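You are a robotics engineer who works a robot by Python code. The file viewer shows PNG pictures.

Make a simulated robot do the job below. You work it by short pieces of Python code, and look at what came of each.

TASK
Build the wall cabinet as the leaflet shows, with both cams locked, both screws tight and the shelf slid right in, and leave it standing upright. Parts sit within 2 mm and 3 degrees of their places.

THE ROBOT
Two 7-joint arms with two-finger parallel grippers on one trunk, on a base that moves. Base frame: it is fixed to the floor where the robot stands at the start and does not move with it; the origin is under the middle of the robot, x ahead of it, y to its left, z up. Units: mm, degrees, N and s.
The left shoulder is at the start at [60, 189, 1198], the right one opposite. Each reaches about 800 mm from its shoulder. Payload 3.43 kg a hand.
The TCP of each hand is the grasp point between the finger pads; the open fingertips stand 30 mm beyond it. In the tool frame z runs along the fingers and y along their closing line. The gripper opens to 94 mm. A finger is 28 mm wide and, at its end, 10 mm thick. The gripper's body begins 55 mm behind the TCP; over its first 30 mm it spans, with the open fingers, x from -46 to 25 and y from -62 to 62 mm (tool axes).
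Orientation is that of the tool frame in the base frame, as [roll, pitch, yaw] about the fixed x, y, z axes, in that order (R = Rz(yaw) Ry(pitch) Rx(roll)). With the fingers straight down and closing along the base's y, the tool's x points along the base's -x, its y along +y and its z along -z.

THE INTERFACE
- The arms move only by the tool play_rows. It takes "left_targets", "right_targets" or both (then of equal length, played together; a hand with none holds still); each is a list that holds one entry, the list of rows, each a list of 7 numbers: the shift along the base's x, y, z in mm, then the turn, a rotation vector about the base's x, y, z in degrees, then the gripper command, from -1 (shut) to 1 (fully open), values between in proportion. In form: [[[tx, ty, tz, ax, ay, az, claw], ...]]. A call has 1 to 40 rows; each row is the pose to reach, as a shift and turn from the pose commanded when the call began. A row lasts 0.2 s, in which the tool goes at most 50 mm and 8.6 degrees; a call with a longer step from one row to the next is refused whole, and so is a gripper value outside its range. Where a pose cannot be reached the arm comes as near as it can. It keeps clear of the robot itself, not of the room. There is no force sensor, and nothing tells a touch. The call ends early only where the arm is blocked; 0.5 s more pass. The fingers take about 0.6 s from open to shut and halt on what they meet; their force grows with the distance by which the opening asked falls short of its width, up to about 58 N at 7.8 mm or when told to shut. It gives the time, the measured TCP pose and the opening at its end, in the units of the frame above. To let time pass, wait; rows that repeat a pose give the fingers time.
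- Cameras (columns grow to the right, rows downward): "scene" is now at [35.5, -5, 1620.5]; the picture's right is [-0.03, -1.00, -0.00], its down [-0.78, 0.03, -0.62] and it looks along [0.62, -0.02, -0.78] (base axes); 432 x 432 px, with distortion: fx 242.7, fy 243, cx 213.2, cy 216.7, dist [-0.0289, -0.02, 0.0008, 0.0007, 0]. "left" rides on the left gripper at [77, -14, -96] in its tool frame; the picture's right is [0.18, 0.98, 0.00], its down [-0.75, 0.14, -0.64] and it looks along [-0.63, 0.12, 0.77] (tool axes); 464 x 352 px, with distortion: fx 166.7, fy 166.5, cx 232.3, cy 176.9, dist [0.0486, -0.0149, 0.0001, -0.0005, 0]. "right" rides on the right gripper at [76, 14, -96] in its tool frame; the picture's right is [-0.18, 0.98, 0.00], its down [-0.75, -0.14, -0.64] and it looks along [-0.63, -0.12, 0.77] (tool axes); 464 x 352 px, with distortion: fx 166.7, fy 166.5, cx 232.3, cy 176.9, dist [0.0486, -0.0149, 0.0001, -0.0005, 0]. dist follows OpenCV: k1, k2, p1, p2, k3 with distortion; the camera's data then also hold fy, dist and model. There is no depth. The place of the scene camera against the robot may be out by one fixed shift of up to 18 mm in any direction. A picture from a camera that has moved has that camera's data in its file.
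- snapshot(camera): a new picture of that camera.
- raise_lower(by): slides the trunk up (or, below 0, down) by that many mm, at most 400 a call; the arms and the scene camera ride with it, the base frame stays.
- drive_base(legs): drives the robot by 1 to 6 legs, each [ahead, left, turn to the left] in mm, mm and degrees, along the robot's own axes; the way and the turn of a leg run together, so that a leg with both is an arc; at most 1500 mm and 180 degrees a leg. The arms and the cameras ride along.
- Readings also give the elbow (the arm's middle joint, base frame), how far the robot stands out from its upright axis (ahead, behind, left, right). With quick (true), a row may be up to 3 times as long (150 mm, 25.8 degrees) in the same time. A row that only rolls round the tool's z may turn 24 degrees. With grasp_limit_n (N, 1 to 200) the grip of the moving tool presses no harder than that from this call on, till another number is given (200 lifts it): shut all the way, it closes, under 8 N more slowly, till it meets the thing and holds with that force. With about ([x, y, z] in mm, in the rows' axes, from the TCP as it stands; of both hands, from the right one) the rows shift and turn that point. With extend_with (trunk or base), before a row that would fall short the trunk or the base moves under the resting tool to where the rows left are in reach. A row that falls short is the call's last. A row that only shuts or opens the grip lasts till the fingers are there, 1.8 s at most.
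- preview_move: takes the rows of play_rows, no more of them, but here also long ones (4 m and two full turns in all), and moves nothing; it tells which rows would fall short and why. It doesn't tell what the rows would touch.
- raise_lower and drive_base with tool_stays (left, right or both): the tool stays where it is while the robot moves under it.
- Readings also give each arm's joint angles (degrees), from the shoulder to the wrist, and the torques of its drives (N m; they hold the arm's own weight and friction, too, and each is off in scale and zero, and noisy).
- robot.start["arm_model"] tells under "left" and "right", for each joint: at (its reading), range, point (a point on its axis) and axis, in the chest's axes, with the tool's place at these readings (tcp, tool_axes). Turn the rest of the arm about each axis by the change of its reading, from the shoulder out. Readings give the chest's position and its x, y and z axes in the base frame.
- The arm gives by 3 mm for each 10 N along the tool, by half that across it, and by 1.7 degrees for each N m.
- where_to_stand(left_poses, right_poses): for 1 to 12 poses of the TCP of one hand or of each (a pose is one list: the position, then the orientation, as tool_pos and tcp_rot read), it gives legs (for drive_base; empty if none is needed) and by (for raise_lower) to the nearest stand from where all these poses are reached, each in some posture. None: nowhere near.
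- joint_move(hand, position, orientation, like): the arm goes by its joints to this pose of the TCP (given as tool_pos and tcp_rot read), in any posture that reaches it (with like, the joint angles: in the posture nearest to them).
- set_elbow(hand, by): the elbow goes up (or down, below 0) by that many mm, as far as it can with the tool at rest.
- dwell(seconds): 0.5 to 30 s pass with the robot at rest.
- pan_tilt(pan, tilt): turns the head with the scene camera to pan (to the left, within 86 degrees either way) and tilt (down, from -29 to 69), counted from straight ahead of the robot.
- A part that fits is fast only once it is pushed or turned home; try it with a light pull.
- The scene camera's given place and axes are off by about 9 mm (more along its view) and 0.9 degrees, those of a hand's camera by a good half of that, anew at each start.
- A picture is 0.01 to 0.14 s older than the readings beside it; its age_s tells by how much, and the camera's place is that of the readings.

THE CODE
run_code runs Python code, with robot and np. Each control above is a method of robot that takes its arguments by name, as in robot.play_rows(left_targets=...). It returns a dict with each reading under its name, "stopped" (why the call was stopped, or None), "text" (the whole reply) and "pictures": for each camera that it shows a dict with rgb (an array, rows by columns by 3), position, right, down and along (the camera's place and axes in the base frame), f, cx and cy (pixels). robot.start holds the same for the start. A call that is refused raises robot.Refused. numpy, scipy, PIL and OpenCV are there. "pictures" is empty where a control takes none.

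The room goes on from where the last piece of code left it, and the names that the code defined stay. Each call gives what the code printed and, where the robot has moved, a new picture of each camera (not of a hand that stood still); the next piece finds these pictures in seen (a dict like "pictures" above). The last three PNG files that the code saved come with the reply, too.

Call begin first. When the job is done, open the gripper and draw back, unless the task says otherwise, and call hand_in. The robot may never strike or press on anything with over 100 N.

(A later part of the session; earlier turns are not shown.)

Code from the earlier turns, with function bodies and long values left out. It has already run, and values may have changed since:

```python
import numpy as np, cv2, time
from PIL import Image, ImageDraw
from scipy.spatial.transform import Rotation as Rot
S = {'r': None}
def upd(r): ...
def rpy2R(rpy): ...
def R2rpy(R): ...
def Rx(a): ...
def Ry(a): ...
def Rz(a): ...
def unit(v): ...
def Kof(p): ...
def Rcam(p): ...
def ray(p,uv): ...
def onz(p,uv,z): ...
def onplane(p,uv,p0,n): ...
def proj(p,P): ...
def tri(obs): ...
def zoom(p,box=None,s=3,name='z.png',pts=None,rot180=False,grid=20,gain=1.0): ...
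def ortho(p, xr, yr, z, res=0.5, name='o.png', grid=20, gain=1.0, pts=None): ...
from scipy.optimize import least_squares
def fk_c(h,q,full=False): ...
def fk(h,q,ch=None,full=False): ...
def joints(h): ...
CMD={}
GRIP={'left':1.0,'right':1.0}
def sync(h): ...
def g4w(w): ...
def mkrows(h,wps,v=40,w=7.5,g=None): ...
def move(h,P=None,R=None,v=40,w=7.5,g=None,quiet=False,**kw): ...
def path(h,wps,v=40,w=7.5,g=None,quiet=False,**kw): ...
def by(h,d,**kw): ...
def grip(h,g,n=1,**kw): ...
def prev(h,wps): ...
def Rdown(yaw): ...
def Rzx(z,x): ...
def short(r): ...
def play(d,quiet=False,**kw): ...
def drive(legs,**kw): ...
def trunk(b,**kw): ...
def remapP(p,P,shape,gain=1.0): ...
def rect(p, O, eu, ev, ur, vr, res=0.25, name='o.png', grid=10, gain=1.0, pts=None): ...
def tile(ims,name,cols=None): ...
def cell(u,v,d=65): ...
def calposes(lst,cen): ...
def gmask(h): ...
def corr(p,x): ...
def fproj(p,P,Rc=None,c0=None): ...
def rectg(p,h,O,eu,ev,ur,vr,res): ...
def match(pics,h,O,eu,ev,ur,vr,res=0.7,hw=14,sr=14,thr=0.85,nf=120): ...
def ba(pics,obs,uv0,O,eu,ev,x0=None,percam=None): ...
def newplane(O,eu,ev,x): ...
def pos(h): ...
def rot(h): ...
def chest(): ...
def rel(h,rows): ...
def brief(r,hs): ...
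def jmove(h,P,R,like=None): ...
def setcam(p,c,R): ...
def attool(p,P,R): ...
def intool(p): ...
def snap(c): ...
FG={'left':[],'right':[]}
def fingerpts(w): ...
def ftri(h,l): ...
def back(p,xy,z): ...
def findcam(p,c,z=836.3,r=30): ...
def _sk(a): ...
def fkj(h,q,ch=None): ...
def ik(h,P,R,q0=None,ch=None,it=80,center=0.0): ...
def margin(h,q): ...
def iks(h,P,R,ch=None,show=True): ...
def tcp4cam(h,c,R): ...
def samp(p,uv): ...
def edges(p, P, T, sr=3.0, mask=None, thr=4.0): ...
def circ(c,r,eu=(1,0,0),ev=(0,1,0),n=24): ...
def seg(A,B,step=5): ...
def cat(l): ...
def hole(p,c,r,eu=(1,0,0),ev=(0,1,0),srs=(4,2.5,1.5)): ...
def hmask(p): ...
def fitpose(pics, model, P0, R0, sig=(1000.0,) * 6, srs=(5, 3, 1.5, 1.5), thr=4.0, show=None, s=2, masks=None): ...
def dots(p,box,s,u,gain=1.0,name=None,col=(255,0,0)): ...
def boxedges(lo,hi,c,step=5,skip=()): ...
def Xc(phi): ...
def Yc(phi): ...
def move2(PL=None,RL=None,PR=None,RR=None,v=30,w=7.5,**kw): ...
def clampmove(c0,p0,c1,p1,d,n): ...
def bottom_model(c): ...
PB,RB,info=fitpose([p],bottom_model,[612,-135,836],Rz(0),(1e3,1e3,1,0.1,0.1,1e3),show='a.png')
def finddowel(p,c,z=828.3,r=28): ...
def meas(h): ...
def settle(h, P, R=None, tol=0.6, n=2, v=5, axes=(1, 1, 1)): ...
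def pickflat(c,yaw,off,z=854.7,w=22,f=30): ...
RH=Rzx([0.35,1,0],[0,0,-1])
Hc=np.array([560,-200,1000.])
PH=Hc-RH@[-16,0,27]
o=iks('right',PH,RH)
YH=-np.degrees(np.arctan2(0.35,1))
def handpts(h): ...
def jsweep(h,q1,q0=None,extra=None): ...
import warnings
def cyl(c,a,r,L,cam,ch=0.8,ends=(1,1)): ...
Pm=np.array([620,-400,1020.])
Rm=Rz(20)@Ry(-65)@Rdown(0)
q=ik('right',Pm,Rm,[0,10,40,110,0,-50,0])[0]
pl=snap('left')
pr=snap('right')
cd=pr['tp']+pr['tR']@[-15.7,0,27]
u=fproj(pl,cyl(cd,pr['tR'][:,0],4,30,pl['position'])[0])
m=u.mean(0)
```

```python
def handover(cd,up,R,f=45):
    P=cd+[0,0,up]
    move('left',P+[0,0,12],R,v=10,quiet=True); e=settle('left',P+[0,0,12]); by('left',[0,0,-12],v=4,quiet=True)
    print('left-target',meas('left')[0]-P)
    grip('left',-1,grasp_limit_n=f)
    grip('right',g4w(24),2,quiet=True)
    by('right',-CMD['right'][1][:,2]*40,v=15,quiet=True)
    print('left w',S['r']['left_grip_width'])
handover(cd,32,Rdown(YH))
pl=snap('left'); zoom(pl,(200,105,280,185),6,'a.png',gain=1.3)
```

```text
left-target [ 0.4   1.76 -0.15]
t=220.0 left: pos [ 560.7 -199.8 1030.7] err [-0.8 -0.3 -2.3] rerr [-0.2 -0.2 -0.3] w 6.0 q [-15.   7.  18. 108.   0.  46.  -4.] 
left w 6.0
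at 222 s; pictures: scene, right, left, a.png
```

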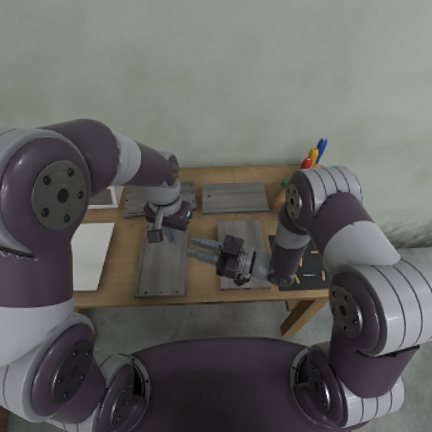

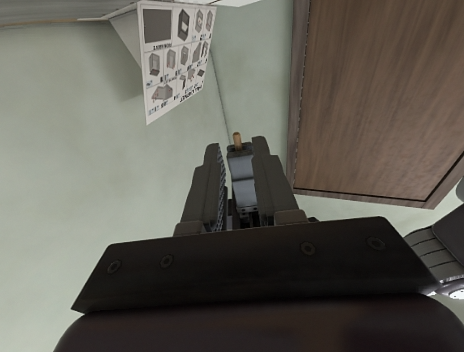

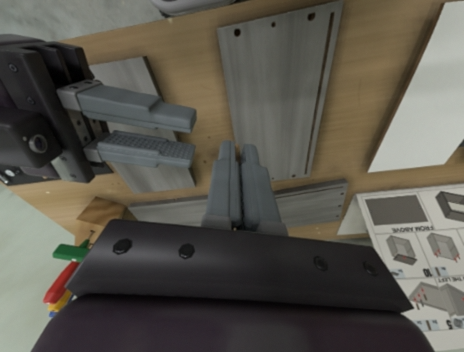

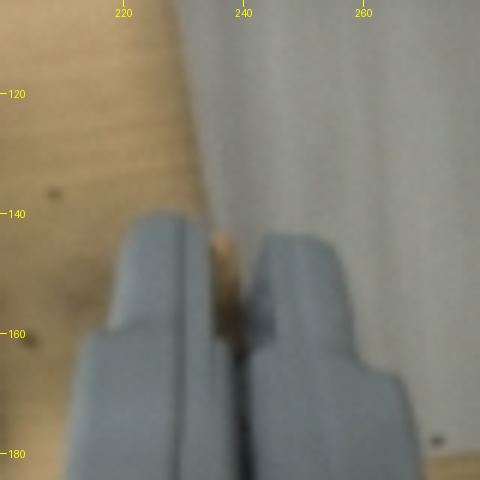

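```python
lib9 = r'''
def hboxes(h,w):
    s=1 if h=='right' else -1; B=[]
    for g in(-1,1):
        for z0,z1,t in((8,30,10),(-55,8,22)):
            a,b=sorted((g*w/2,g*(w/2+t))); B.append(((-14,a,z0),(14,b,z1)))
    B+=[((-46,-62,-85),(25,62,-55)),((-62,-45,-135),(38,45,-85)),((58,14*s-24,-132),(108,14*s+24,-80)),((30,14*s-14,-150),(90,14*s+14,-115))]
    return [(np.array(a,float),np.array(b,float)) for a,b in B]
def boxpts(lo,hi,st=14):
    g=[np.linspace(lo[k],hi[k],max(2,int(np.ceil((hi[k]-lo[k])/st))+1)) for k in range(3)]
    G=np.stack(np.meshgrid(*g,indexing='ij'),-1).reshape(-1,3)
    return G[((G==lo)|(G==hi)).any(1)]
_HP={}
def hcloud(h,w,fingers=True):
    k=(h,round(w),fingers)
    if k not in _HP: _HP[k]=np.concatenate([boxpts(*b) for b in hboxes(h,w)[0 if fingers else 4:]])
    return _HP[k]
def dbox(P,lo,hi):
    d=np.maximum(lo-P,P-hi); return np.linalg.norm(np.maximum(d,0),axis=1)+np.minimum(d.max(1),0)
def spheres(h,q,ch=None):
    P,R,_,Ps=fkj(h,q,ch); C=[];r=[]
    for a,b,rad in((P-R[:,2]*165,Ps[5],46),(Ps[5],Ps[4],52),(Ps[4],Ps[3],60),(Ps[3],Ps[2],66)):
        for f in np.linspace(0,1,5): C.append(a+(b-a)*f); r.append(rad)
    return np.array(C),np.array(r,float)
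ENV={}
def envbox(n,lo,hi,P=(0,0,0),R=None): ENV[n]=(np.array(lo,float),np.array(hi,float),np.array(P,float),np.eye(3) if R is None else R)
def clear(h,P,R,q=None,w=None,other=None,skip=(),ch=None,fingers=True):
    w=S['r'][h+'_grip_width'] if w is None else w
    X=hcloud(h,w,fingers)@R.T+P; out={}
    C,r=spheres(h,q,ch) if q is not None else (np.array([P-R[:,2]*165,P-R[:,2]*205]),np.array([46.,52.]))
    for n,(lo,hi,p,Rb) in ENV.items():
        if n in skip: continue
        out[n]=min(dbox((X-p)@Rb,lo,hi).min(),(dbox((C-p)@Rb,lo,hi)-r).min())
    o='left' if h=='right' else 'right'
    if other is not False:
        Po,Ro,qo,wo=other or (pos(o),rot(o),joints(o),S['r'][o+'_grip_width'])
        Co,ro=spheres(o,qo,ch); Xl=(X-Po)@Ro; Cl=(C-Po)@Ro
        out['hand']=min(min(dbox(Xl,*b).min(),(dbox(Cl,*b)-r).min()) for b in hboxes(o,wo))
        out['arm']=min((np.linalg.norm(X[:,None]-Co[None],axis=2)-ro).min(),(np.linalg.norm(C[:,None]-Co[None],axis=2)-ro-r[:,None]).min())
    k=min(out,key=out.get); return round(float(out[k]),1),k
def pathclear(h,wps,**kw):
    q=joints(h); worst=(1e9,''); bad=0; m=1e9
    for P,R,g in mkrows(h,wps,20,6):
        q2,a,b=ik(h,P,R,q); bad=max(bad,a,np.abs(q2-q).max()-40); q=q2; m=min(m,margin(h,q)); worst=min(worst,clear(h,P,R,q,**kw))
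    return worst,'ikerr',round(bad,1),'margin',round(m),np.round(q)
def jclear(h,q1,**kw):
    q0=joints(h); worst=(1e9,'')
    for f in np.linspace(0,1,25):
        q=q0+(np.array(q1)-q0)*f; P,R,_,_=fkj(h,q); worst=min(worst,clear(h,P,R,q,**kw))
    return worst
def lookposes(h,cam,tgt,q0=None,ch=None,need=15,n=5,w=None,other=None,skip=(),uvs=((232,45),(232,90),(150,70),(320,70)),rolls=range(0,360,20),far=False):
    # tool poses with the camera at cam and tgt seen at a free part of the picture
    p=intool(FG[h][0]); d=unit(np.array(tgt,float)-cam); out=[]; q0=joints(h) if q0 is None else q0
    for uv in uvs:
        dt=ray(p,[uv])[0]; R0=Rot.align_vectors([d],[dt])[0].as_matrix()
        for a in rolls:
            R=Rot.from_rotvec(d*np.radians(a)).as_matrix()@R0; P=tcp4cam(h,cam,R)
            if clear(h,P,R,None,w,other,skip,ch)[0]<need: continue
            for qs in ([q0]+([[0,40,25,90,0,35,0],[0,40,25,90,-60,-70,0],[0,40,25,90,60,-70,0]] if far else [])):
                q,e1,e2=ik(h,P,R,qs,ch,center=10)
                if e1>1 or e2>0.5: continue
                c=clear(h,P,R,q,w,other,skip,ch)
                if c[0]>=need: out.append((min(margin(h,q),20)+min(c[0],30)-0.12*np.abs(q-q0).max()-(15 if abs(q[5])<15 else 0),P,R,q,c,uv)); break
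    out.sort(key=lambda o:-o[0])
    for o in out[:n]: print('  ',round(o[0]),np.round(o[1]),'z',np.round(o[2][:,2],2),'x',np.round(o[2][:,0],2),np.round(o[3]),o[4],o[5])
    return out
'''
open('lib9.py','w').write(lib9); exec(lib9)
envbox('table',(457,-767,770),(1060,487,820.5))
envbox('bottom',(-135,-75,-16),(135,75,0),(612,-135,836.5),Rz(0))
envbox('sideL',(488,-470,820),(738,-319,836.5)); envbox('sideR',(783,-517,820),(933,-267,836.5))
envbox('top',(-135,-75,-16),(135,75,0),(867,-100,836.5),Rz(95.8))
envbox('mat',(477,-755,820),(677,-491,838)); envbox('white',(495,53,820),(757,487,856))
envbox('tools',(735,-700,820),(1010,-520,1080)); envbox('leaflet',(825,45,820),(1050,480,1090)); envbox('wall',(1080,-2000,0),(1200,2000,2500))
t=time.time()
hl=np.array([485,-185,836.5]); PLh=hl+[0,0,47+4]; ql=ik('left',PLh,Rdown(0))[0]; print(ql)
o=lookposes('right',hl+[0,-100,40],hl+[0,0,5],other=(PLh,Rdown(0),ql,6),far=True); print(time.time()-t)
```

```text
[-16.82  12.16  35.85 120.51  -0.37  11.46  17.4 ]
   25 [ 413. -194.  849.] z [ 0.04  0.94 -0.33] x [ 1.   -0.02  0.07] [ -30.   33.   66.   96.  -54.  -80. -108.] (17.4, 'table') (232, 45)
0.147202730178833
at 222 s; pictures: none, as the robot has not moved
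```

```python
hl=np.array([485,-95,836.5]); PLh=hl+[0,0,47+4]; ql=ik('left',PLh,Rdown(0))[0]
o=lookposes('right',hl+[0,-100,48],hl+[0,0,5],other=(PLh,Rdown(0),ql,6),far=True,w=0,uvs=((232,45),(232,70),(232,90)),rolls=range(0,360,8),need=12)
_,PO,RO,qo,_,_=o[0]
move('left',[520,-60,1010],Rdown(0))
wps=[([480,-300,1000],RO),(PO+[-10,-20,60],RO),(PO,RO)]
print(pathclear('right',wps,w=0)); print(prev('right',wps))
```

```text
25 [ 413. -106.  851.] z [ 0.04  0.92 -0.4 ] x [ 1.   -0.01  0.08] [-48.  32.  62.  90. -38. -70. -97.] (16.2, 'bottom') (232, 45)
   25 [ 415. -103.  860.] z [ 0.04  0.92 -0.4 ] x [ 1.   -0.07 -0.05] [-49.  31.  61.  91. -38. -68. -88.] (14.8, 'hand') (232, 45)
   24 [423. -98. 855.] z [ 0.13  0.9  -0.42] x [ 0.99 -0.15 -0.01] [-52.  31.  61.  91. -30. -68. -91.] (14.3, 'hand') (232, 70)
   21 [ 423. -101.  847.] z [ 0.14  0.91 -0.4 ] x [ 0.99 -0.1   0.12] [ -51.   33.   62.   89.  -30.  -70. -100.] (13.0, 'table') (232, 70)
t=223.4 left: pos [ 520.3  -60.4 1010. ] err [ 0.3 -0.4  0. ] rerr [-0.3  0.  -0.4] w 6.0 q [ 10.   0.  22. 119.   0.  38. -10.] 
((16.2, 'bottom'), 'ikerr', 0.0, 'margin', 10, array([-48.,  20.,  81.,  75., -41., -64., -92.]))
every row is in reach
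at 223 s; pictures: scene, right, left
```

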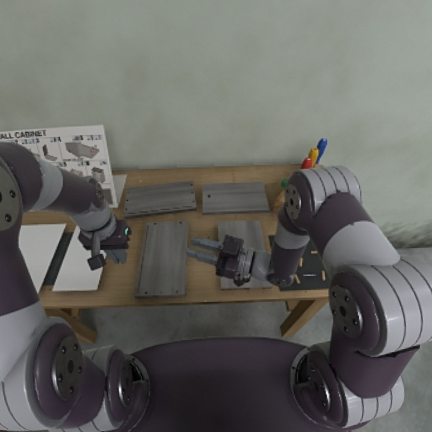

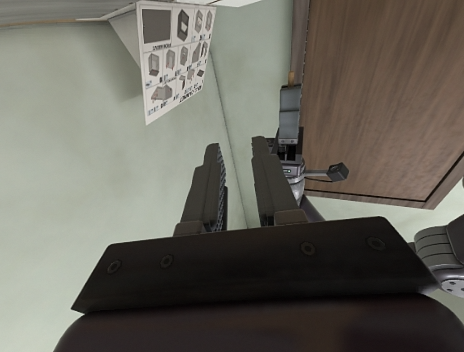

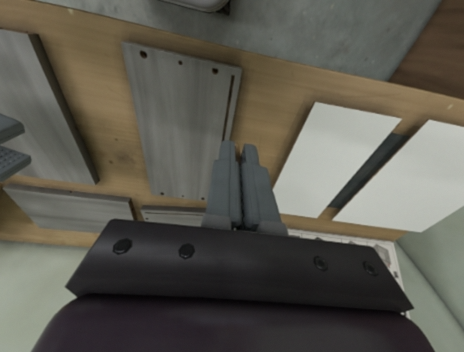

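```python
PO=PO+[0,-5,6]
path('right',[([480,-300,1000],RO),(PO+[-10,-20,60],RO),(PO,RO)],g=g4w(5),v=30)
move('left',hl+[0,0,47+30],Rdown(0),v=30)
move('left',hl+[0,0,47+10],v=8)
pl=snap('left'); pr=snap('right')
zoom(pr,(130,0,340,130),4,'a.png',gain=1.3)
```

```text
t=228.8 right: pos [ 413.9 -111.2  855.9] err [ 0.6  0.3 -0.7] rerr [-0.1  0.   0.3] w 4.4 q [-47.  21.  78.  78. -41. -65. -93.] 
t=230.0 left: pos [485.8 -94.7 911.7] err [ 0.8  0.3 -1.8] rerr [ 0.   0.1 -0.5] w 6.0 q [  3.   6.  35. 124.  -0.  14.  -3.] 
t=231.5 left: pos [485.6 -95.2 892.7] err [ 0.6 -0.2 -0.8] rerr [-0.1  0.  -0.5] w 6.0 q [  3.  10.  38. 122.   0.  11.  -4.]
at 232 s; pictures: scene, right, left, a.png
```

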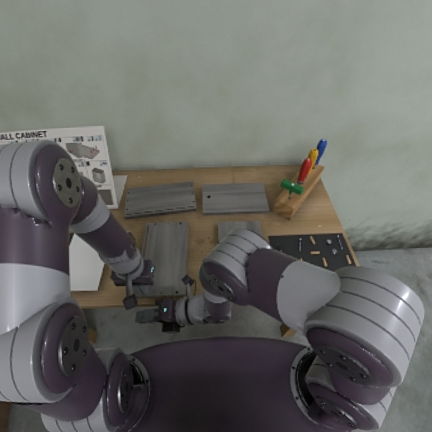

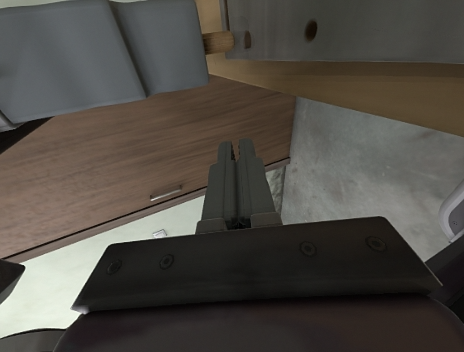

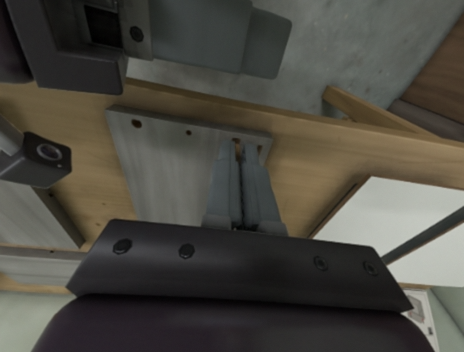

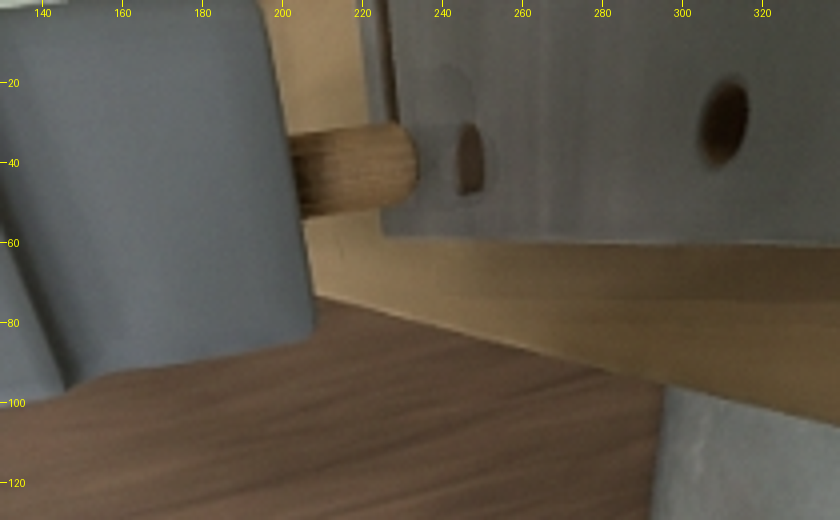

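```python
lib10 = r'''
def upview(p,c,hr=(-22,22),vr=(-12,40),res=0.1,pts=None,gain=1.3,name=None,up=(0,0,1)):
    up=np.array(up,float); d=np.array(c,float)-p['position']; d=unit(d-up*(d@up)); e=np.cross(d,up)
    I=rect(p,c,e,up,hr,vr,res,None,5,gain)
    if pts is not None:
        Q=onplane(p,fproj(p,np.array(pts)),c,d)-c; D=ImageDraw.Draw(I)
        for a,b in zip(Q@e,Q@up):
            X=(a-hr[0])/res;Y=(vr[1]-b)/res; D.rectangle([X-.6,Y-.6,X+.6,Y+.6],fill=(255,0,0))
    if name: I.save(name)
    return I
def fitpeg(p,tip,r,s0,s1,axis=(0,0,1),ch=0.8,end=True,srs=(7,4,2,1.5),tilt=3.0):
    # cylinder with its free end at tip, seen from s0 to s1 along axis; depth kept
    a=unit(axis); tip=np.array(tip,float); d=tip-p['position']; d=unit(d-a*(d@a)); e=np.cross(d,a); x=np.zeros(4)
    def pts(x):
        aa=unit(a+e*x[2]/57.3); t=tip+e*x[0]+a*x[1]
        P,T=cyl(t+aa*(s0+s1)/2,aa,r+x[3],s1-s0,p['position'],0,(0,0))
        if end:
            Pe,Te=cyl(t+aa*10,aa,r+x[3],20,p['position'],ch,(1,0)); k=np.abs((Pe-t)@aa)<0.01; P=np.r_[P,Pe[k]];T=np.r_[T,Te[k]]
        return P,T
    for sr in srs:
        P,T=pts(x); uv,n,ok,b=edges(p,P,T,sr)
        def f(z):
            Q=pts(z)[0]
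            if len(Q)!=len(P): return np.r_[np.ones(ok.sum())*9,0,0,0]
            return np.r_[((fproj(p,Q)-uv)*n).sum(1)[ok],z[1]/5,z[2]/tilt,z[3]/0.15]
        s=least_squares(f,x,loss='cauchy',f_scale=max(0.4,sr/4)); x=s.x
    return tip+e*x[0]+a*x[1],e,x,float(np.median(np.abs(s.fun))),pts(x)[0]
'''
open('lib10.py','w').write(lib10); exec(lib10)
def measure_b(hxy,r,rp,Lvis,tipz=47,ch=0.8,s0=1.0):
    global PB,RB
    pl=snap('left'); pr=snap('right')
    P,R,info=fitpose([pl],bottom_model,PB,RB,(5,5,0.7,0.1,0.1,2),show='b.png'); h_l=P+R@[hxy[0],hxy[1],0]
    tipL=pl['tp']+pl['tR']@[0,0.4,tipz]
    c,rr,er=hole(pr,np.r_[h_l[:2],836.5],r,srs=(6,3,2,1.5))
    t,e,x,med,pts=fitpeg(pr,c+[0,0,tipL[2]-h_l[2]],rp,s0,Lvis,ch=ch)
    print('left cam: tip-hole',tipL-h_l,info['inl'],info['med'],'| right cam: tip-hole',t-c,'tilt',round(x[2],1),'dr',round(x[3],2),round(med,2),'hole',c,round(rr,2),round(er,2))
    upview(pr,c,pts=np.r_[pts,circ(c,rr)[0]],name='a.png'); S['pl']=pl;S['pr']=pr
    return np.array([(t-c)[0],(tipL-h_l)[1],(t-c)[2]]),h_l,c
PB=np.array([612,-135,836.5]); RB=Rz(-0.1)
d,h_l,c=measure_b((-127,40),4,4,10); print(d)
```

```text
left cam: tip-hole [ 0.39 -0.39  9.72] 91 0.18 | right cam: tip-hole [ 1.15 -0.    9.55] tilt 0.2 dr -0.03 0.15 hole [485.71 -98.05 836.5 ] 3.99 0.11
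[ 1.15 -0.39  9.55]
at 232 s; pictures: b.png, a.png
```

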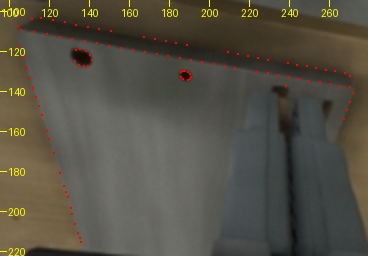

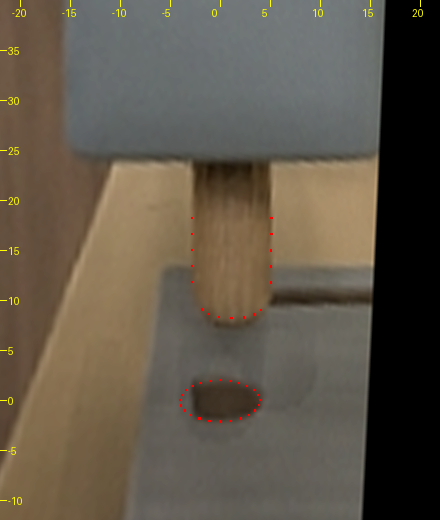

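```python
by('left',[-1.1,0.4,-7.3],v=3)
d,h_l,c=measure_b((-127,40),4,4,10); print(d)
```

```text
t=232.5 left: pos [484.2 -96.1 884.9] err [ 0.3 -1.5 -1.3] rerr [-0.1  0.  -0.5] w 6.0 q [  3.  11.  38. 121.   0.   9.  -4.] 
left cam: tip-hole [-1.12 -1.19  1.63] 81 0.19 | right cam: tip-hole [-2.07  0.05 -2.61] tilt -1.7 dr -0.01 0.19 hole [487.88 -94.17 836.5 ] 5.96 0.46
[-2.07 -1.19 -2.61]
at 233 s; pictures: scene, left, b.png, a.png
```

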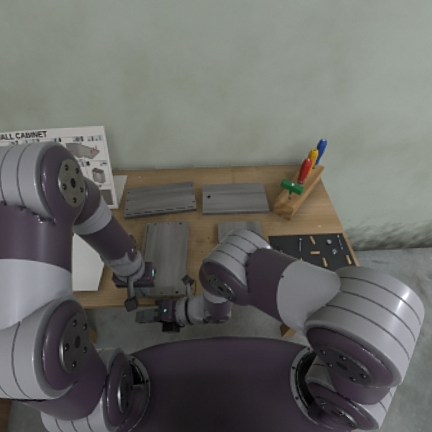

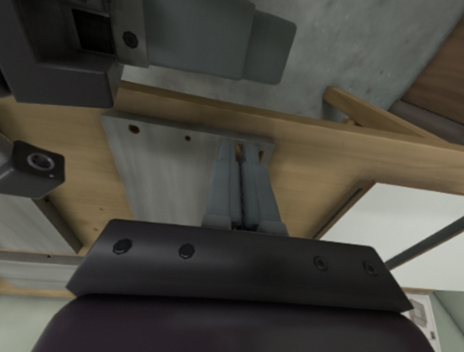

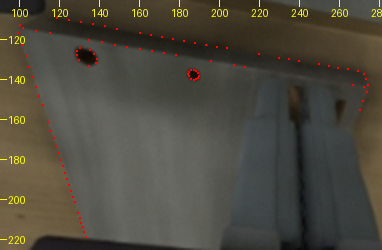

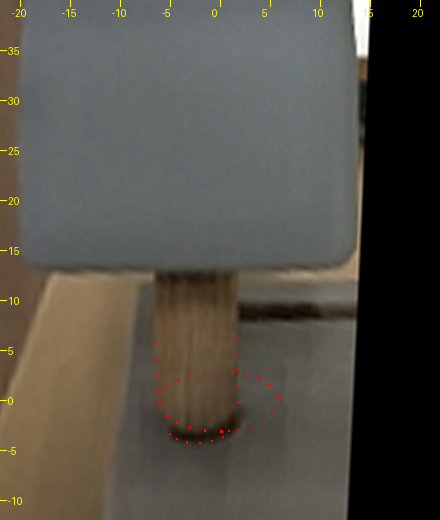

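```python
lib11 = r'''
def refit_obs(p,ref,model,P,R):
    # give picture p the camera pose in which the part (model at P,R) is seen where it really is
    p=attool(p,ref['tp'],ref['tR'])
    P2,R2,info=fitpose([p],model,P,R,(1,1,1,0.2,0.2,0.4),srs=(3,1.5,1.5))
    D=R@R2.T; return attool(p,P+D@(p['tp']-P2),D@p['tR']),info
def measure_b(hxy,rp,Lvis,tipz=47,ch=0.8,s0=1.0,yoff=0.4,show=True,end=True):
    pl=snap('left'); pr=snap('right')
    P,R,info=fitpose([pl],bottom_model,PB,RB,(3,3,0.7,0.1,0.1,1)); h_l=P+R@[hxy[0],hxy[1],0]
    tipL=pl['tp']+pl['tR']@[0,yoff,tipz]
    pr,i2=refit_obs(pr,S['ref'],bottom_model,PB,RB); c=PB+RB@[hxy[0],hxy[1],0]
    t,e,x,med,pts=fitpeg(pr,c+(tipL-h_l),rp,s0,Lvis,ch=ch,end=end,srs=(4,2,1.5))
    print('L tip-hole',tipL-h_l,info['inl'],info['med'],'| R tip-hole',t-c,'tilt',round(x[2],1),'dr',round(x[3],2),round(med,2),'fit',i2['inl'],i2['med'])
    S['view']=upview(pr,c,pts=np.r_[pts,circ(c,4)[0]],name='a.png' if show else None,vr=(-10,30)); S['pl']=pl;S['pr']=pr
    return t-c
'''
open('lib11.py','w').write(lib11); exec(lib11)
P_,R_,info=fitpose([pr],bottom_model,PB,RB,(3,3,1,0.2,0.2,1),show='b.png'); print(P_,R2rpy(R_),info, P_+R_@[-127,40,0])
D_=RB@R_.T; S['ref']=attool(pr,PB+D_@(pr['tp']-P_),D_@pr['tR'])
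by('left',[0.2,1.2,0],v=1)
d=measure_b((-127,40),4,10)
```

```text
[ 612.63 -136.18  835.47] [-0.05 -0.1  -0.33] {'n': 34, 'inl': 31, 'med': 0.21, 'sd': array([0.07, 0.5 , 0.52, 0.18, 0.18, 0.08])} [485.86 -95.45 835.22]
t=233.2 left: pos [483.4 -92.  884.7] err [-0.7  1.4 -1.5] rerr [-0.1  0.  -0.4] w 6.0 q [  4.  11.  38. 122.   0.   9.  -4.] 
L tip-hole [-1.56  1.04  1.84] 79 0.19 | R tip-hole [-1.87  1.04  2.27] tilt 0.5 dr 0.8 0.14 fit 31 0.19
at 233 s; pictures: scene, b.png, a.png
```

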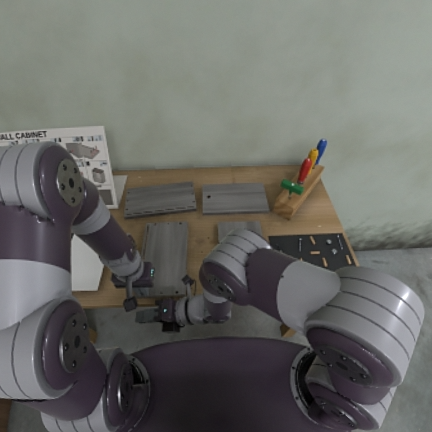

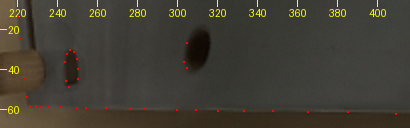

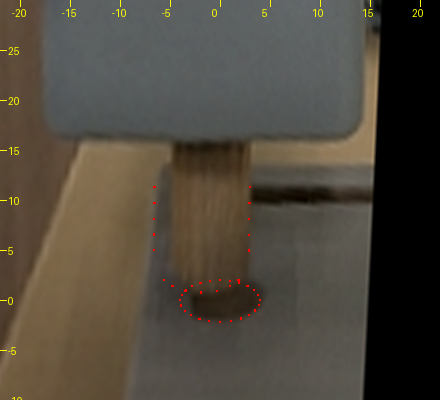

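```python
lib10=lib10.replace("""            if len(Q)!=len(P): return np.r_[np.ones(ok.sum())*9,0,0,0]
            return np.r_[((fproj(p,Q)-uv)*n).sum(1)[ok],z[1]/5,z[2]/tilt,z[3]/0.15]
        s=least_squares(f,x,loss='cauchy',f_scale=max(0.4,sr/4)); x=s.x""","""            if len(Q)!=len(P): return np.r_[np.ones(ok.sum())*9,0,0,0]
            r_=((fproj(p,Q)-uv)*n).sum(1)[ok]; sc=max(0.4,sr/4)
            return np.r_[np.sign(r_)*sc*np.sqrt(np.log1p((r_/sc)**2)),z[1]/5,z[2]/tilt,z[3]/0.03]
        s=least_squares(f,x); x=s.x""")
open('lib10.py','w').write(lib10); exec(lib10)
P_,R_,info=fitpose([pr],bottom_model,PB,RB,(3,3,2,0.2,0.2,1),srs=(9,7,5,3,1.5),show='b.png',s=3); print(P_,R2rpy(R_),info, P_+R_@[-127,40,0])
by('left',[0.6,-0.5,0],v=1)
d=measure_b((-127,40),4,10)
```

```text
[ 612.66 -137.71  835.94] [ 0.11 -0.03 -0.27] {'n': 39, 'inl': 33, 'med': 0.2, 'sd': array([0.05, 0.38, 0.54, 0.17, 0.19, 0.09])} [485.85 -97.11 835.96]
t=233.7 left: pos [485.1 -94.2 883.9] err [ 0.4 -0.3 -2.3] rerr [-0.1  0.  -0.5] w 6.0 q [  3.  11.  38. 121.   0.   9.  -4.] 
L tip-hole [-0.83 -0.05  0.91] 80 0.21 | R tip-hole [-0.19 -0.04 -0.34] tilt -0.6 dr 0.0 0.12 fit 30 0.29
at 234 s; pictures: scene, b.png, a.png
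```

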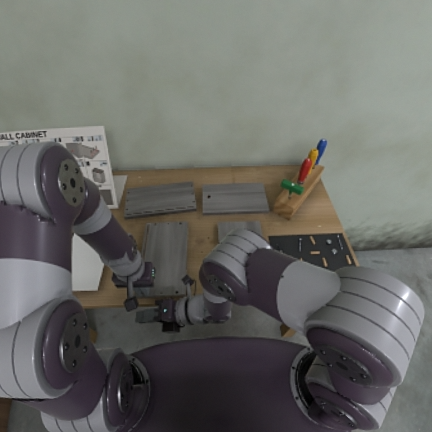

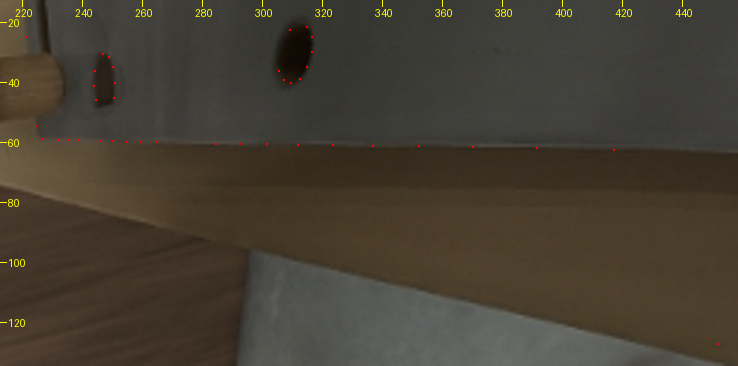

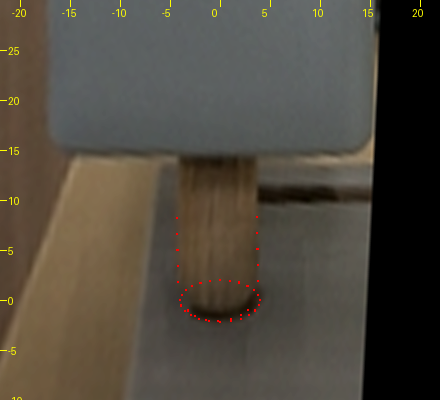

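```python
def tau(h): return np.array(S['r'][h+'_joint torques'],float)
def force(h,t0):
    # rough force that the tool exerts, from the change of the drive torques
    J=fkj(h,joints(h))[2].copy(); J[:3]/=1000; d=tau(h)-t0; A=J.T
    lam=np.diag([0.01,0.01,0.01,0.3,0.3,0.3])**2
    return np.linalg.solve(A.T@A+lam,A.T@d)[:3]
def push(h,d,n,lag=5,v=None,t0=None):
    d=np.array(d,float); u=unit(d); t0=tau(h) if t0 is None else t0; P0=meas(h)[0]; C0=CMD[h][0].copy()
    for k in range(n):
        by(h,d,v=v or np.linalg.norm(d)/2+1e-6,quiet=True); P=meas(h)[0]; l=(CMD[h][0]-P)@u
        print(f'cmd {(CMD[h][0]-C0)@u:.1f} went {(P-P0)@u:.1f} lag {l:.1f} pos {np.round(P,1)} F {np.round(force(h,t0))} w {S["r"][h+"_grip_width"]}')
        if l>lag: break
    return l
push('left',[0,0,-3],5,lag=3)
d=measure_b((-127,40),4,17,s0=12,end=False)
```

```text
cmd 3.0 went 2.6 lag -1.9 pos [484.6 -94.3 881.3] F [-2. -2.  1.] w 6.0
cmd 6.0 went 4.0 lag -0.4 pos [485.3 -93.2 879.8] F [-1. -3. -4.] w 6.0
cmd 9.0 went 6.1 lag 0.6 pos [484.9 -93.7 877.8] F [-2. -2. -6.] w 6.0
cmd 12.0 went 6.8 lag 2.9 pos [483.5 -93.9 877.1] F [ -4.   1. -10.] w 6.0
cmd 15.0 went 8.7 lag 3.9 pos [484.1 -94.2 875.1] F [ -4.   2. -13.] w 6.0
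L tip-hole [-1.01 -0.03 -7.35] 80 0.2 | R tip-hole [-1.01 -0.03 -7.35] tilt 0.0 dr 0.0 0.0 fit 26 0.17
at 237 s; pictures: scene, left, a.png
```

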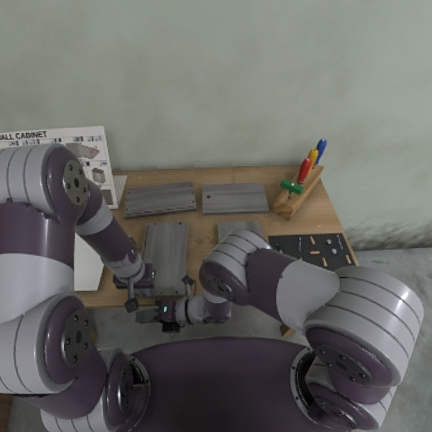

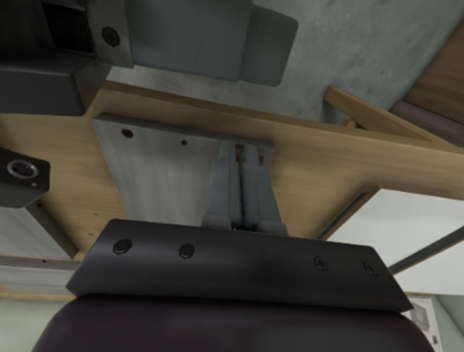

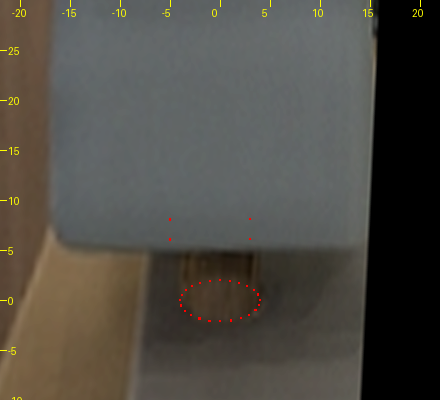

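```python
t0=tau('left')
push('left',[0,0,-2.5],5,lag=10,t0=t0)
pr=snap('right'); upview(attool(pr,S['ref']['tp'],S['ref']['tR']),PB+RB@[-127,40,0],vr=(-10,30),name='a.png')
```

```text
cmd 2.5 went 1.6 lag 4.9 pos [484.6 -93.8 873.6] F [ 4. -5. -7.] w 6.0
cmd 5.0 went 2.1 lag 6.8 pos [484.4 -94.3 873. ] F [  2.  -4. -13.] w 6.0
cmd 7.5 went 4.1 lag 7.3 pos [484.3 -95.1 871. ] F [  2.  -6. -12.] w 6.1
cmd 10.0 went 7.5 lag 6.4 pos [485.7 -94.8 867.6] F [  5.  -5. -12.] w 6.1
cmd 12.5 went 9.1 lag 7.3 pos [485.2 -93.6 866. ] F [  4.  -1. -14.] w 6.1
at 241 s; pictures: scene, left, a.png
```

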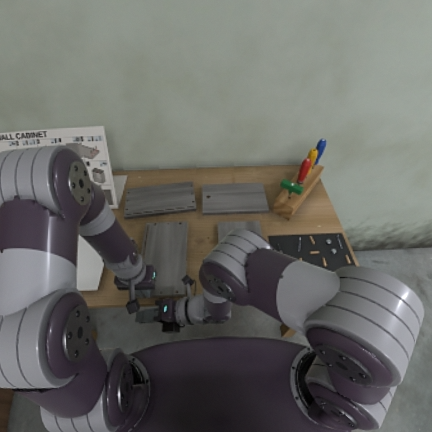

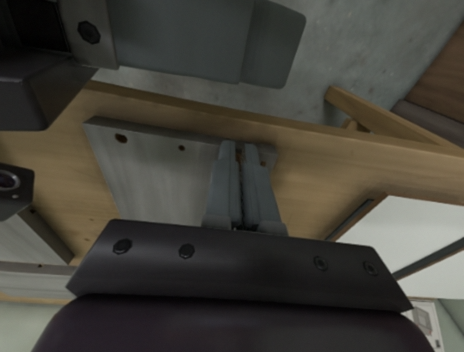

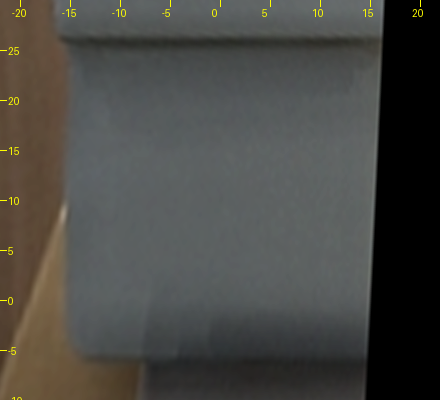

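```python
by('left',[0,0,7],v=4,quiet=True)
grip('left',g4w(22),3,quiet=True); by('left',[0,0,32],v=12)
pr=snap('right'); pr,i2=refit_obs(pr,S['ref'],bottom_model,PB,RB); print(i2)
upview(pr,PB+RB@[-127,40,0],vr=(-10,30),name='a.png')
```

```text
!! stopped in row 1 (left hand): the arm was blocked; the commanded pose is now the measured one []
t=242.0 left: pos [484.2 -94.5 866.8] err [0. 0. 0.] rerr [0. 0. 0.] w 15.0 q [  3.  13.  40. 120.   0.   6.  -4.] 
Traceback (most recent call last):
  File "code65", line 3, in <module>
    grip('left',g4w(22),3,quiet=True); by('left',[0,0,32],v=12)
    ~~~~^^^^^^^^^^^^^^^^^^^^^^^^^^^^^
RuntimeError: move did not complete
at 242 s; pictures: scene, left
```

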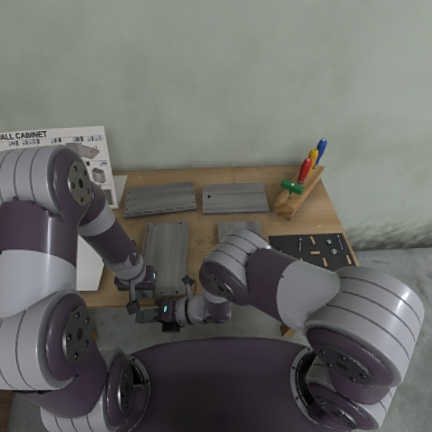

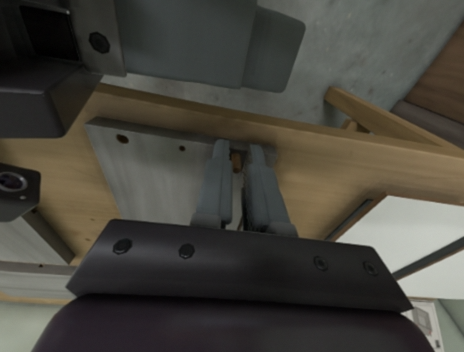

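```python
print(S['last']['text'][:900])
GRIP['left']=g4w(15)
move('left',[485,-94.5,900],Rdown(0),v=10)
pr=snap('right'); pr,i2=refit_obs(pr,S['ref'],bottom_model,PB,RB); print(i2)
upview(pr,PB+RB@[-127,40,0],vr=(-10,30),name='a.png')
```

```text
time: 242.0
left_tool_pos: [490.6, -51.9, 866.8]
left_tcp_rot: [180.0, 0.3, -175.5]
left_grip_width: 15.0
left_joint angles: [3.3, 13.4, 40.4, 119.8, 0.1, 6.0, -3.7]
left_joint torques: [0.22, -7.75, -6.65, -1.7, 0.11, -0.08, 0.0]
left_elbow: [424.3, -61.7, 1338.8]
right_tool_pos: [421.9, -74.6, 855.6]
right_tcp_rot: [-113.4, -4.2, 4.4]
right_grip_width: 4.4
right_joint angles: [-47.4, 21.4, 77.9, 78.5, -41.0, -65.1, -93.1]
right_joint torques: [-0.05, -12.77, -6.24, -2.05, 0.01, -1.0, 0.0]
right_elbow: [400.6, -299.1, 1208.3]
left joints allow a turn about the tool's z of: [330.0, -340.0]
trunk travel left (down, up): [-690.0, 300.0]
robot x, y, heading: [198.1, -283.9, 4.8]
stands out: [357.0, 262.0, 260.0, 281.0]
chest position: [198.0, -281.0, 1117.3]
chest axes: [[0.9965, 0.0834, -0.0009], [-0.0834, 0.9965, -0.0008], [0.0009, 0.0009, 1.0]]
head pan, tilt: [-2.0, 51.5]
stopped in row
t=243.3 left: pos [484.1 -94.3 899.9] err [-0.9  0.2 -0.1] rerr [-0.1 -0.2  0.1] w 15.0 q [  3.   8.  37. 123.   0.  12.  -3.] 
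{'n': 41, 'inl': 34, 'med': 0.19, 'sd': array([0.04, 0.19, 0.41, 0.12, 0.18, 0.07])}
at 243 s; pictures: scene, left, a.png
```

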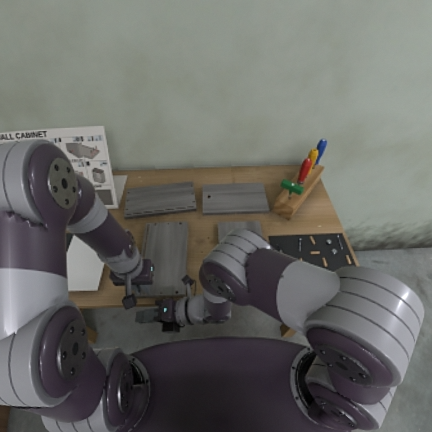

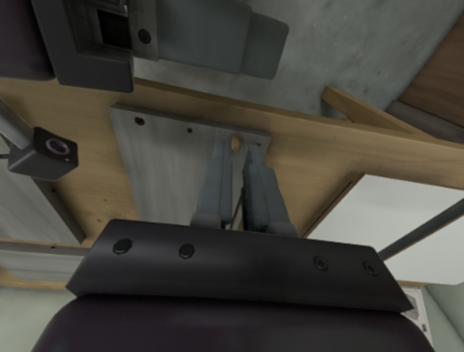

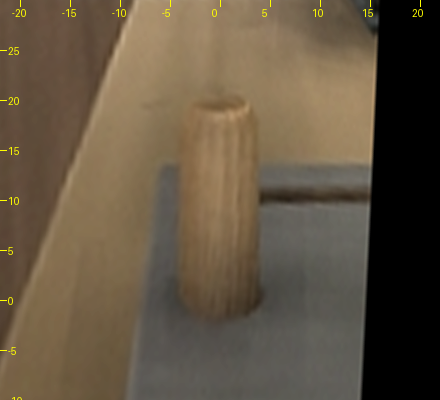

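```python
grip('left',-1,3,quiet=True,grasp_limit_n=200)
move('left',[485,-94.5,888],v=5,quiet=True)
push('left',[0,0,-3],6,lag=12)
by('left',[0,0,28],v=8)
pr=snap('right'); pr,i2=refit_obs(pr,S['ref'],bottom_model,PB,RB); print(i2)
upview(pr,PB+RB@[-127,40,0],vr=(-10,30),name='a.png')
```

```text
cmd 3.0 went 3.7 lag -0.5 pos [485.5 -94.7 884.5] F [ 0. -1. -1.] w 0.0
cmd 6.0 went 4.0 lag 2.2 pos [485.3 -94.8 884.2] F [  4.  -5. -11.] w 0.0
cmd 9.0 went 4.1 lag 5.1 pos [485.3 -94.8 884.1] F [  2.  -0. -16.] w 0.0
cmd 12.0 went 4.3 lag 7.8 pos [484.7 -94.2 883.8] F [  6.  -2. -30.] w 0.0
cmd 15.0 went 4.2 lag 11.0 pos [484.3 -94.3 884. ] F [  5.  -1. -39.] w 0.0
cmd 18.0 went 3.4 lag 14.7 pos [484.9 -94.3 884.7] F [  7.  -2. -48.] w 0.0
t=250.1 left: pos [486.5 -95.4 897.6] err [ 1.5 -0.9 -0.4] rerr [-0.1 -0.   0.2] w 0.0 q [  3.   9.  37. 122.   0.  12.  -4.] 
{'n': 32, 'inl': 26, 'med': 0.24, 'sd': array([0.06, 0.48, 0.51, 0.17, 0.18, 0.08])}
at 250 s; pictures: scene, left, a.png
```

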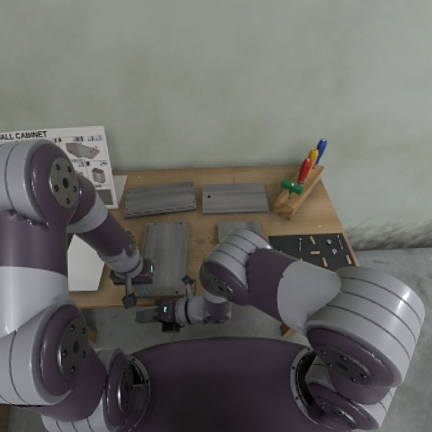

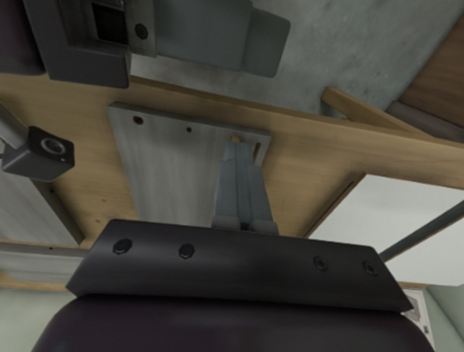

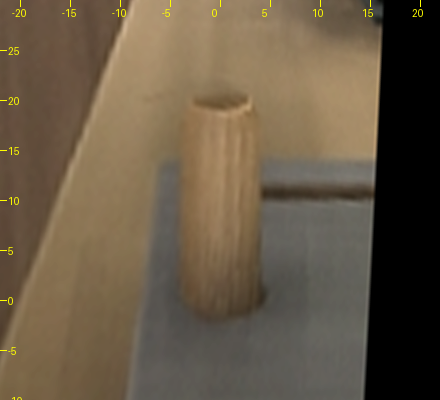

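```python
def obs_to_mat():
    P,R=CMD['right']
    path('right',[(P+[-10,-20,60],R),([480,-300,1000],R),(Pm,Rm)],quiet=True)
    jmove('right',[540,-490,990],Rdown(0),[0,10,20,115,0,35,0])
def mat_to_hand(PH,RH):
    move('right',[520,-480,1000],Rdown(0),quiet=True)
    jmove('right',Pm,Rm,[0,10,40,110,0,-50,0]); move('right',PH,RH,quiet=True)
move('left',[520,-40,1010],Rdown(0),quiet=True)
obs_to_mat()
move('right',[620,-520,900],Rdown(0),g=g4w(60))
p=snap('right'); ortho(p,(590,660),(-555,-485),828,0.12,'a.png',5,gain=1.5)
```

```text
t=259.1 right: pos [ 540.1 -489.1  990.7] err [0.1 0.9 0.7] rerr [-0.1 -0.1 -0. ] w 4.4 q [  0.   9.  19. 119.  -0.  33.  -0.] 
t=260.4 right: pos [ 618.1 -519.3  898.7] err [-1.9  0.7 -1.3] rerr [-0.1  0.5  0.1] w 59.6 q [  5.  32.  20. 100.  -0.  28.  -5.]
at 260 s; pictures: scene, right, left, a.png
```

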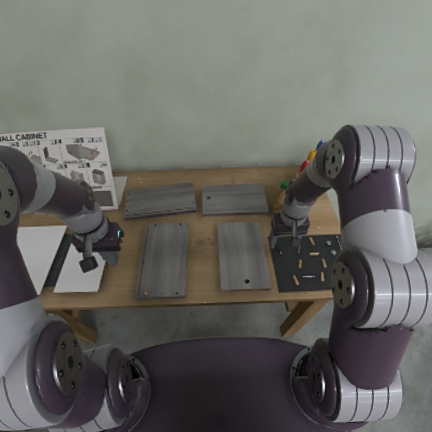

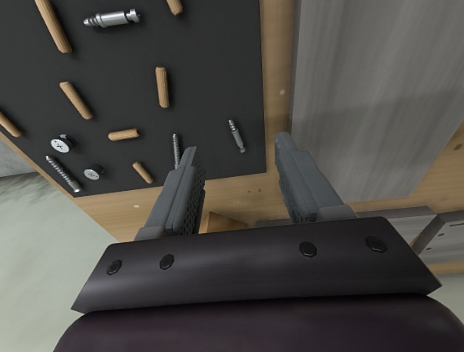

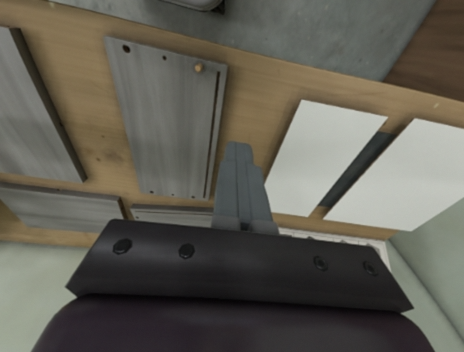

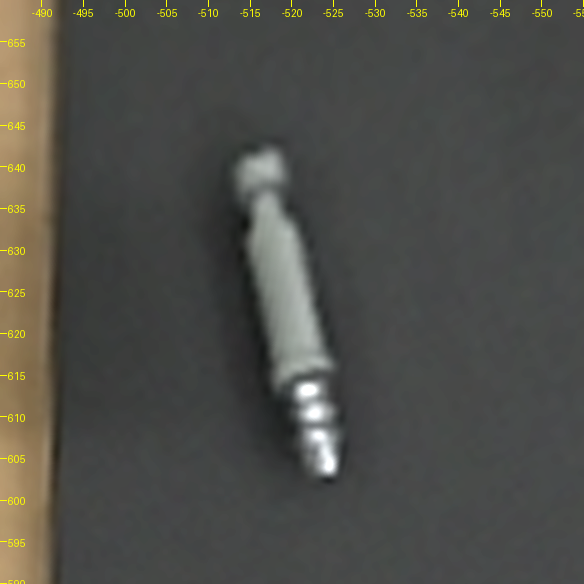

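```python
p1=pickflat(np.array([622.2,-520.0]),11.9,14.0,z=854.3,f=40)
cb=p1['tR'].T@(np.array([622.2,-520,828])-p1['tp']); print(cb)
mat_to_hand(PH,RH)
pr=snap('right'); cd=pr['tp']+pr['tR']@[cb[0],0,27.3]
move('left',cd+[0,0,19.5+13+22],Rdown(YH),g=g4w(26))
pl=snap('left'); pr=snap('right'); cd=pr['tp']+pr['tR']@[cb[0],0,27.3]
u=fproj(pl,cyl(cd,pr['tR'][:,0],3.3,39,pl['position'],0.2)[0]); m=u.mean(0)
dots(pl,(m[0]-30,m[1]-30,m[0]+30,m[1]+30),8,u,1.3,'a.png')
```

```text
t=265.8 right: pos [ 612.  -521.9  854.1] err [ 1.6  0.2 -0.8] rerr [-0.1  0.1  0.2] w 5.7 q [  5.  36.  24.  99.  -0.  21. -17.] 
t=266.9 right: pos [ 612.6 -520.7  895.2] err [2.1 1.4 0.3] rerr [-0.1  0.1  0.2] w 5.7 q [  5.  31.  22. 101.  -0.  26. -17.] 
[-11.    -0.    25.73]
t=270.3 right: pos [ 619.5 -398.7 1021.2] err [-0.5  1.3  1.2] rerr [-0.3  0.  -0.1] w 5.7 q [ -6.   1.  41. 128. -15. -56.   2.] 
t=273.8 left: pos [ 561.5 -199.1 1049.2] err [ 0.6  0.5 -1.7] rerr [-0.   0.   0.2] w 26.0 q [-16.   7.  16. 108.  -0.  49.  -3.]
at 274 s; pictures: scene, right, left, a.png
```

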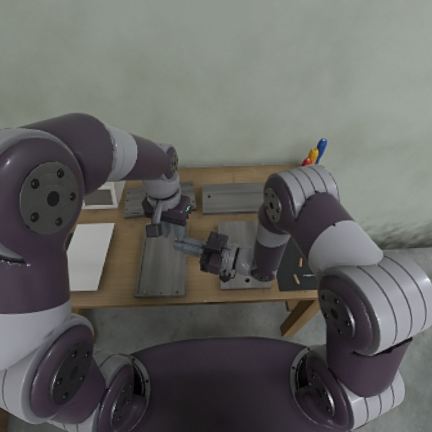

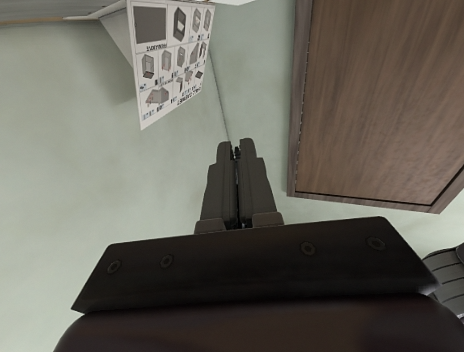

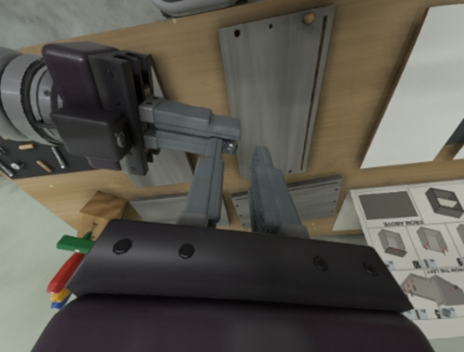

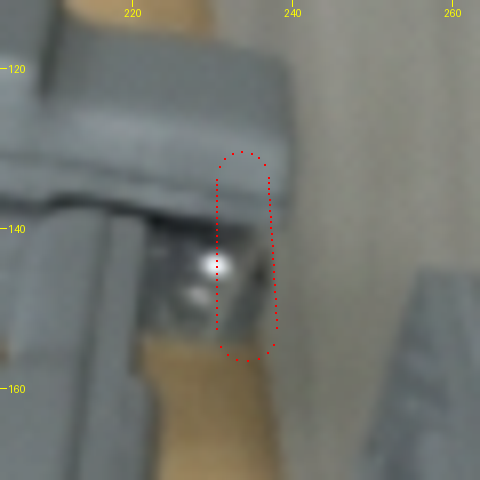

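```python
bdir=RH[:,1]*np.sign(-RH[0,1]); print(bdir)
o=lookposes('left',cd+bdir*75+[0,0,55],cd+[0,0,10],w=10,n=3,need=15)
wps=[(CMD['left'][0]+[0,30,20],None),(o[0][1],o[0][2])]
print(pathclear('left',wps,w=10))
```

```text
[-0.94  0.33  0.  ]
   33 [ 553. -145.  955.] z [ 0.51 -0.44 -0.74] x [-0.39 -0.88  0.25] [ 14.  -2.  45. 124. 113.  36. -51.] (33.1, 'hand') (150, 70)
   32 [ 606. -199. 1065.] z [ 0.79 -0.28 -0.55] x [-0.52  0.18 -0.84] [ -9.  -6.  27. 135. -16. -33.   8.] (53.2, 'hand') (232, 45)
   31 [ 598. -223. 1066.] z [ 0.79 -0.27 -0.55] x [-0.38  0.49 -0.78] [-17.  -7.  26. 136.  -3. -32. -19.] (34.9, 'hand') (232, 45)
((6.6, 'hand'), 'ikerr', 0.0, 'margin', 2, array([ 14., -12.,  59., 116., 105.,  34., -42.]))
at 274 s; pictures: none, as the robot has not moved
```

```python
by('left',[0,0,6],quiet=True)
sg=1 if (-(RH@Rz(50))[:,0])[0]>0 else -1
move('right',PH+[0,0,14],RH@Rz(sg*50))
pl=snap('left'); pr=snap('right')
O=pr['tp']; 
rect(pl,O,pr['tR'][:,2],-pr['tR'][:,0],(0,50),(-15,45),0.1,'a.png',5,1.5)
```

```text
t=276.8 right: pos [ 550.6 -225.7  997.6] err [-0.5 -0.3 -0.4] rerr [-0.1 -0.2  0.1] w 5.6 q [-15.  28.  46. 109. -56. -91.  48.]
at 277 s; pictures: scene, right, left, a.png
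```

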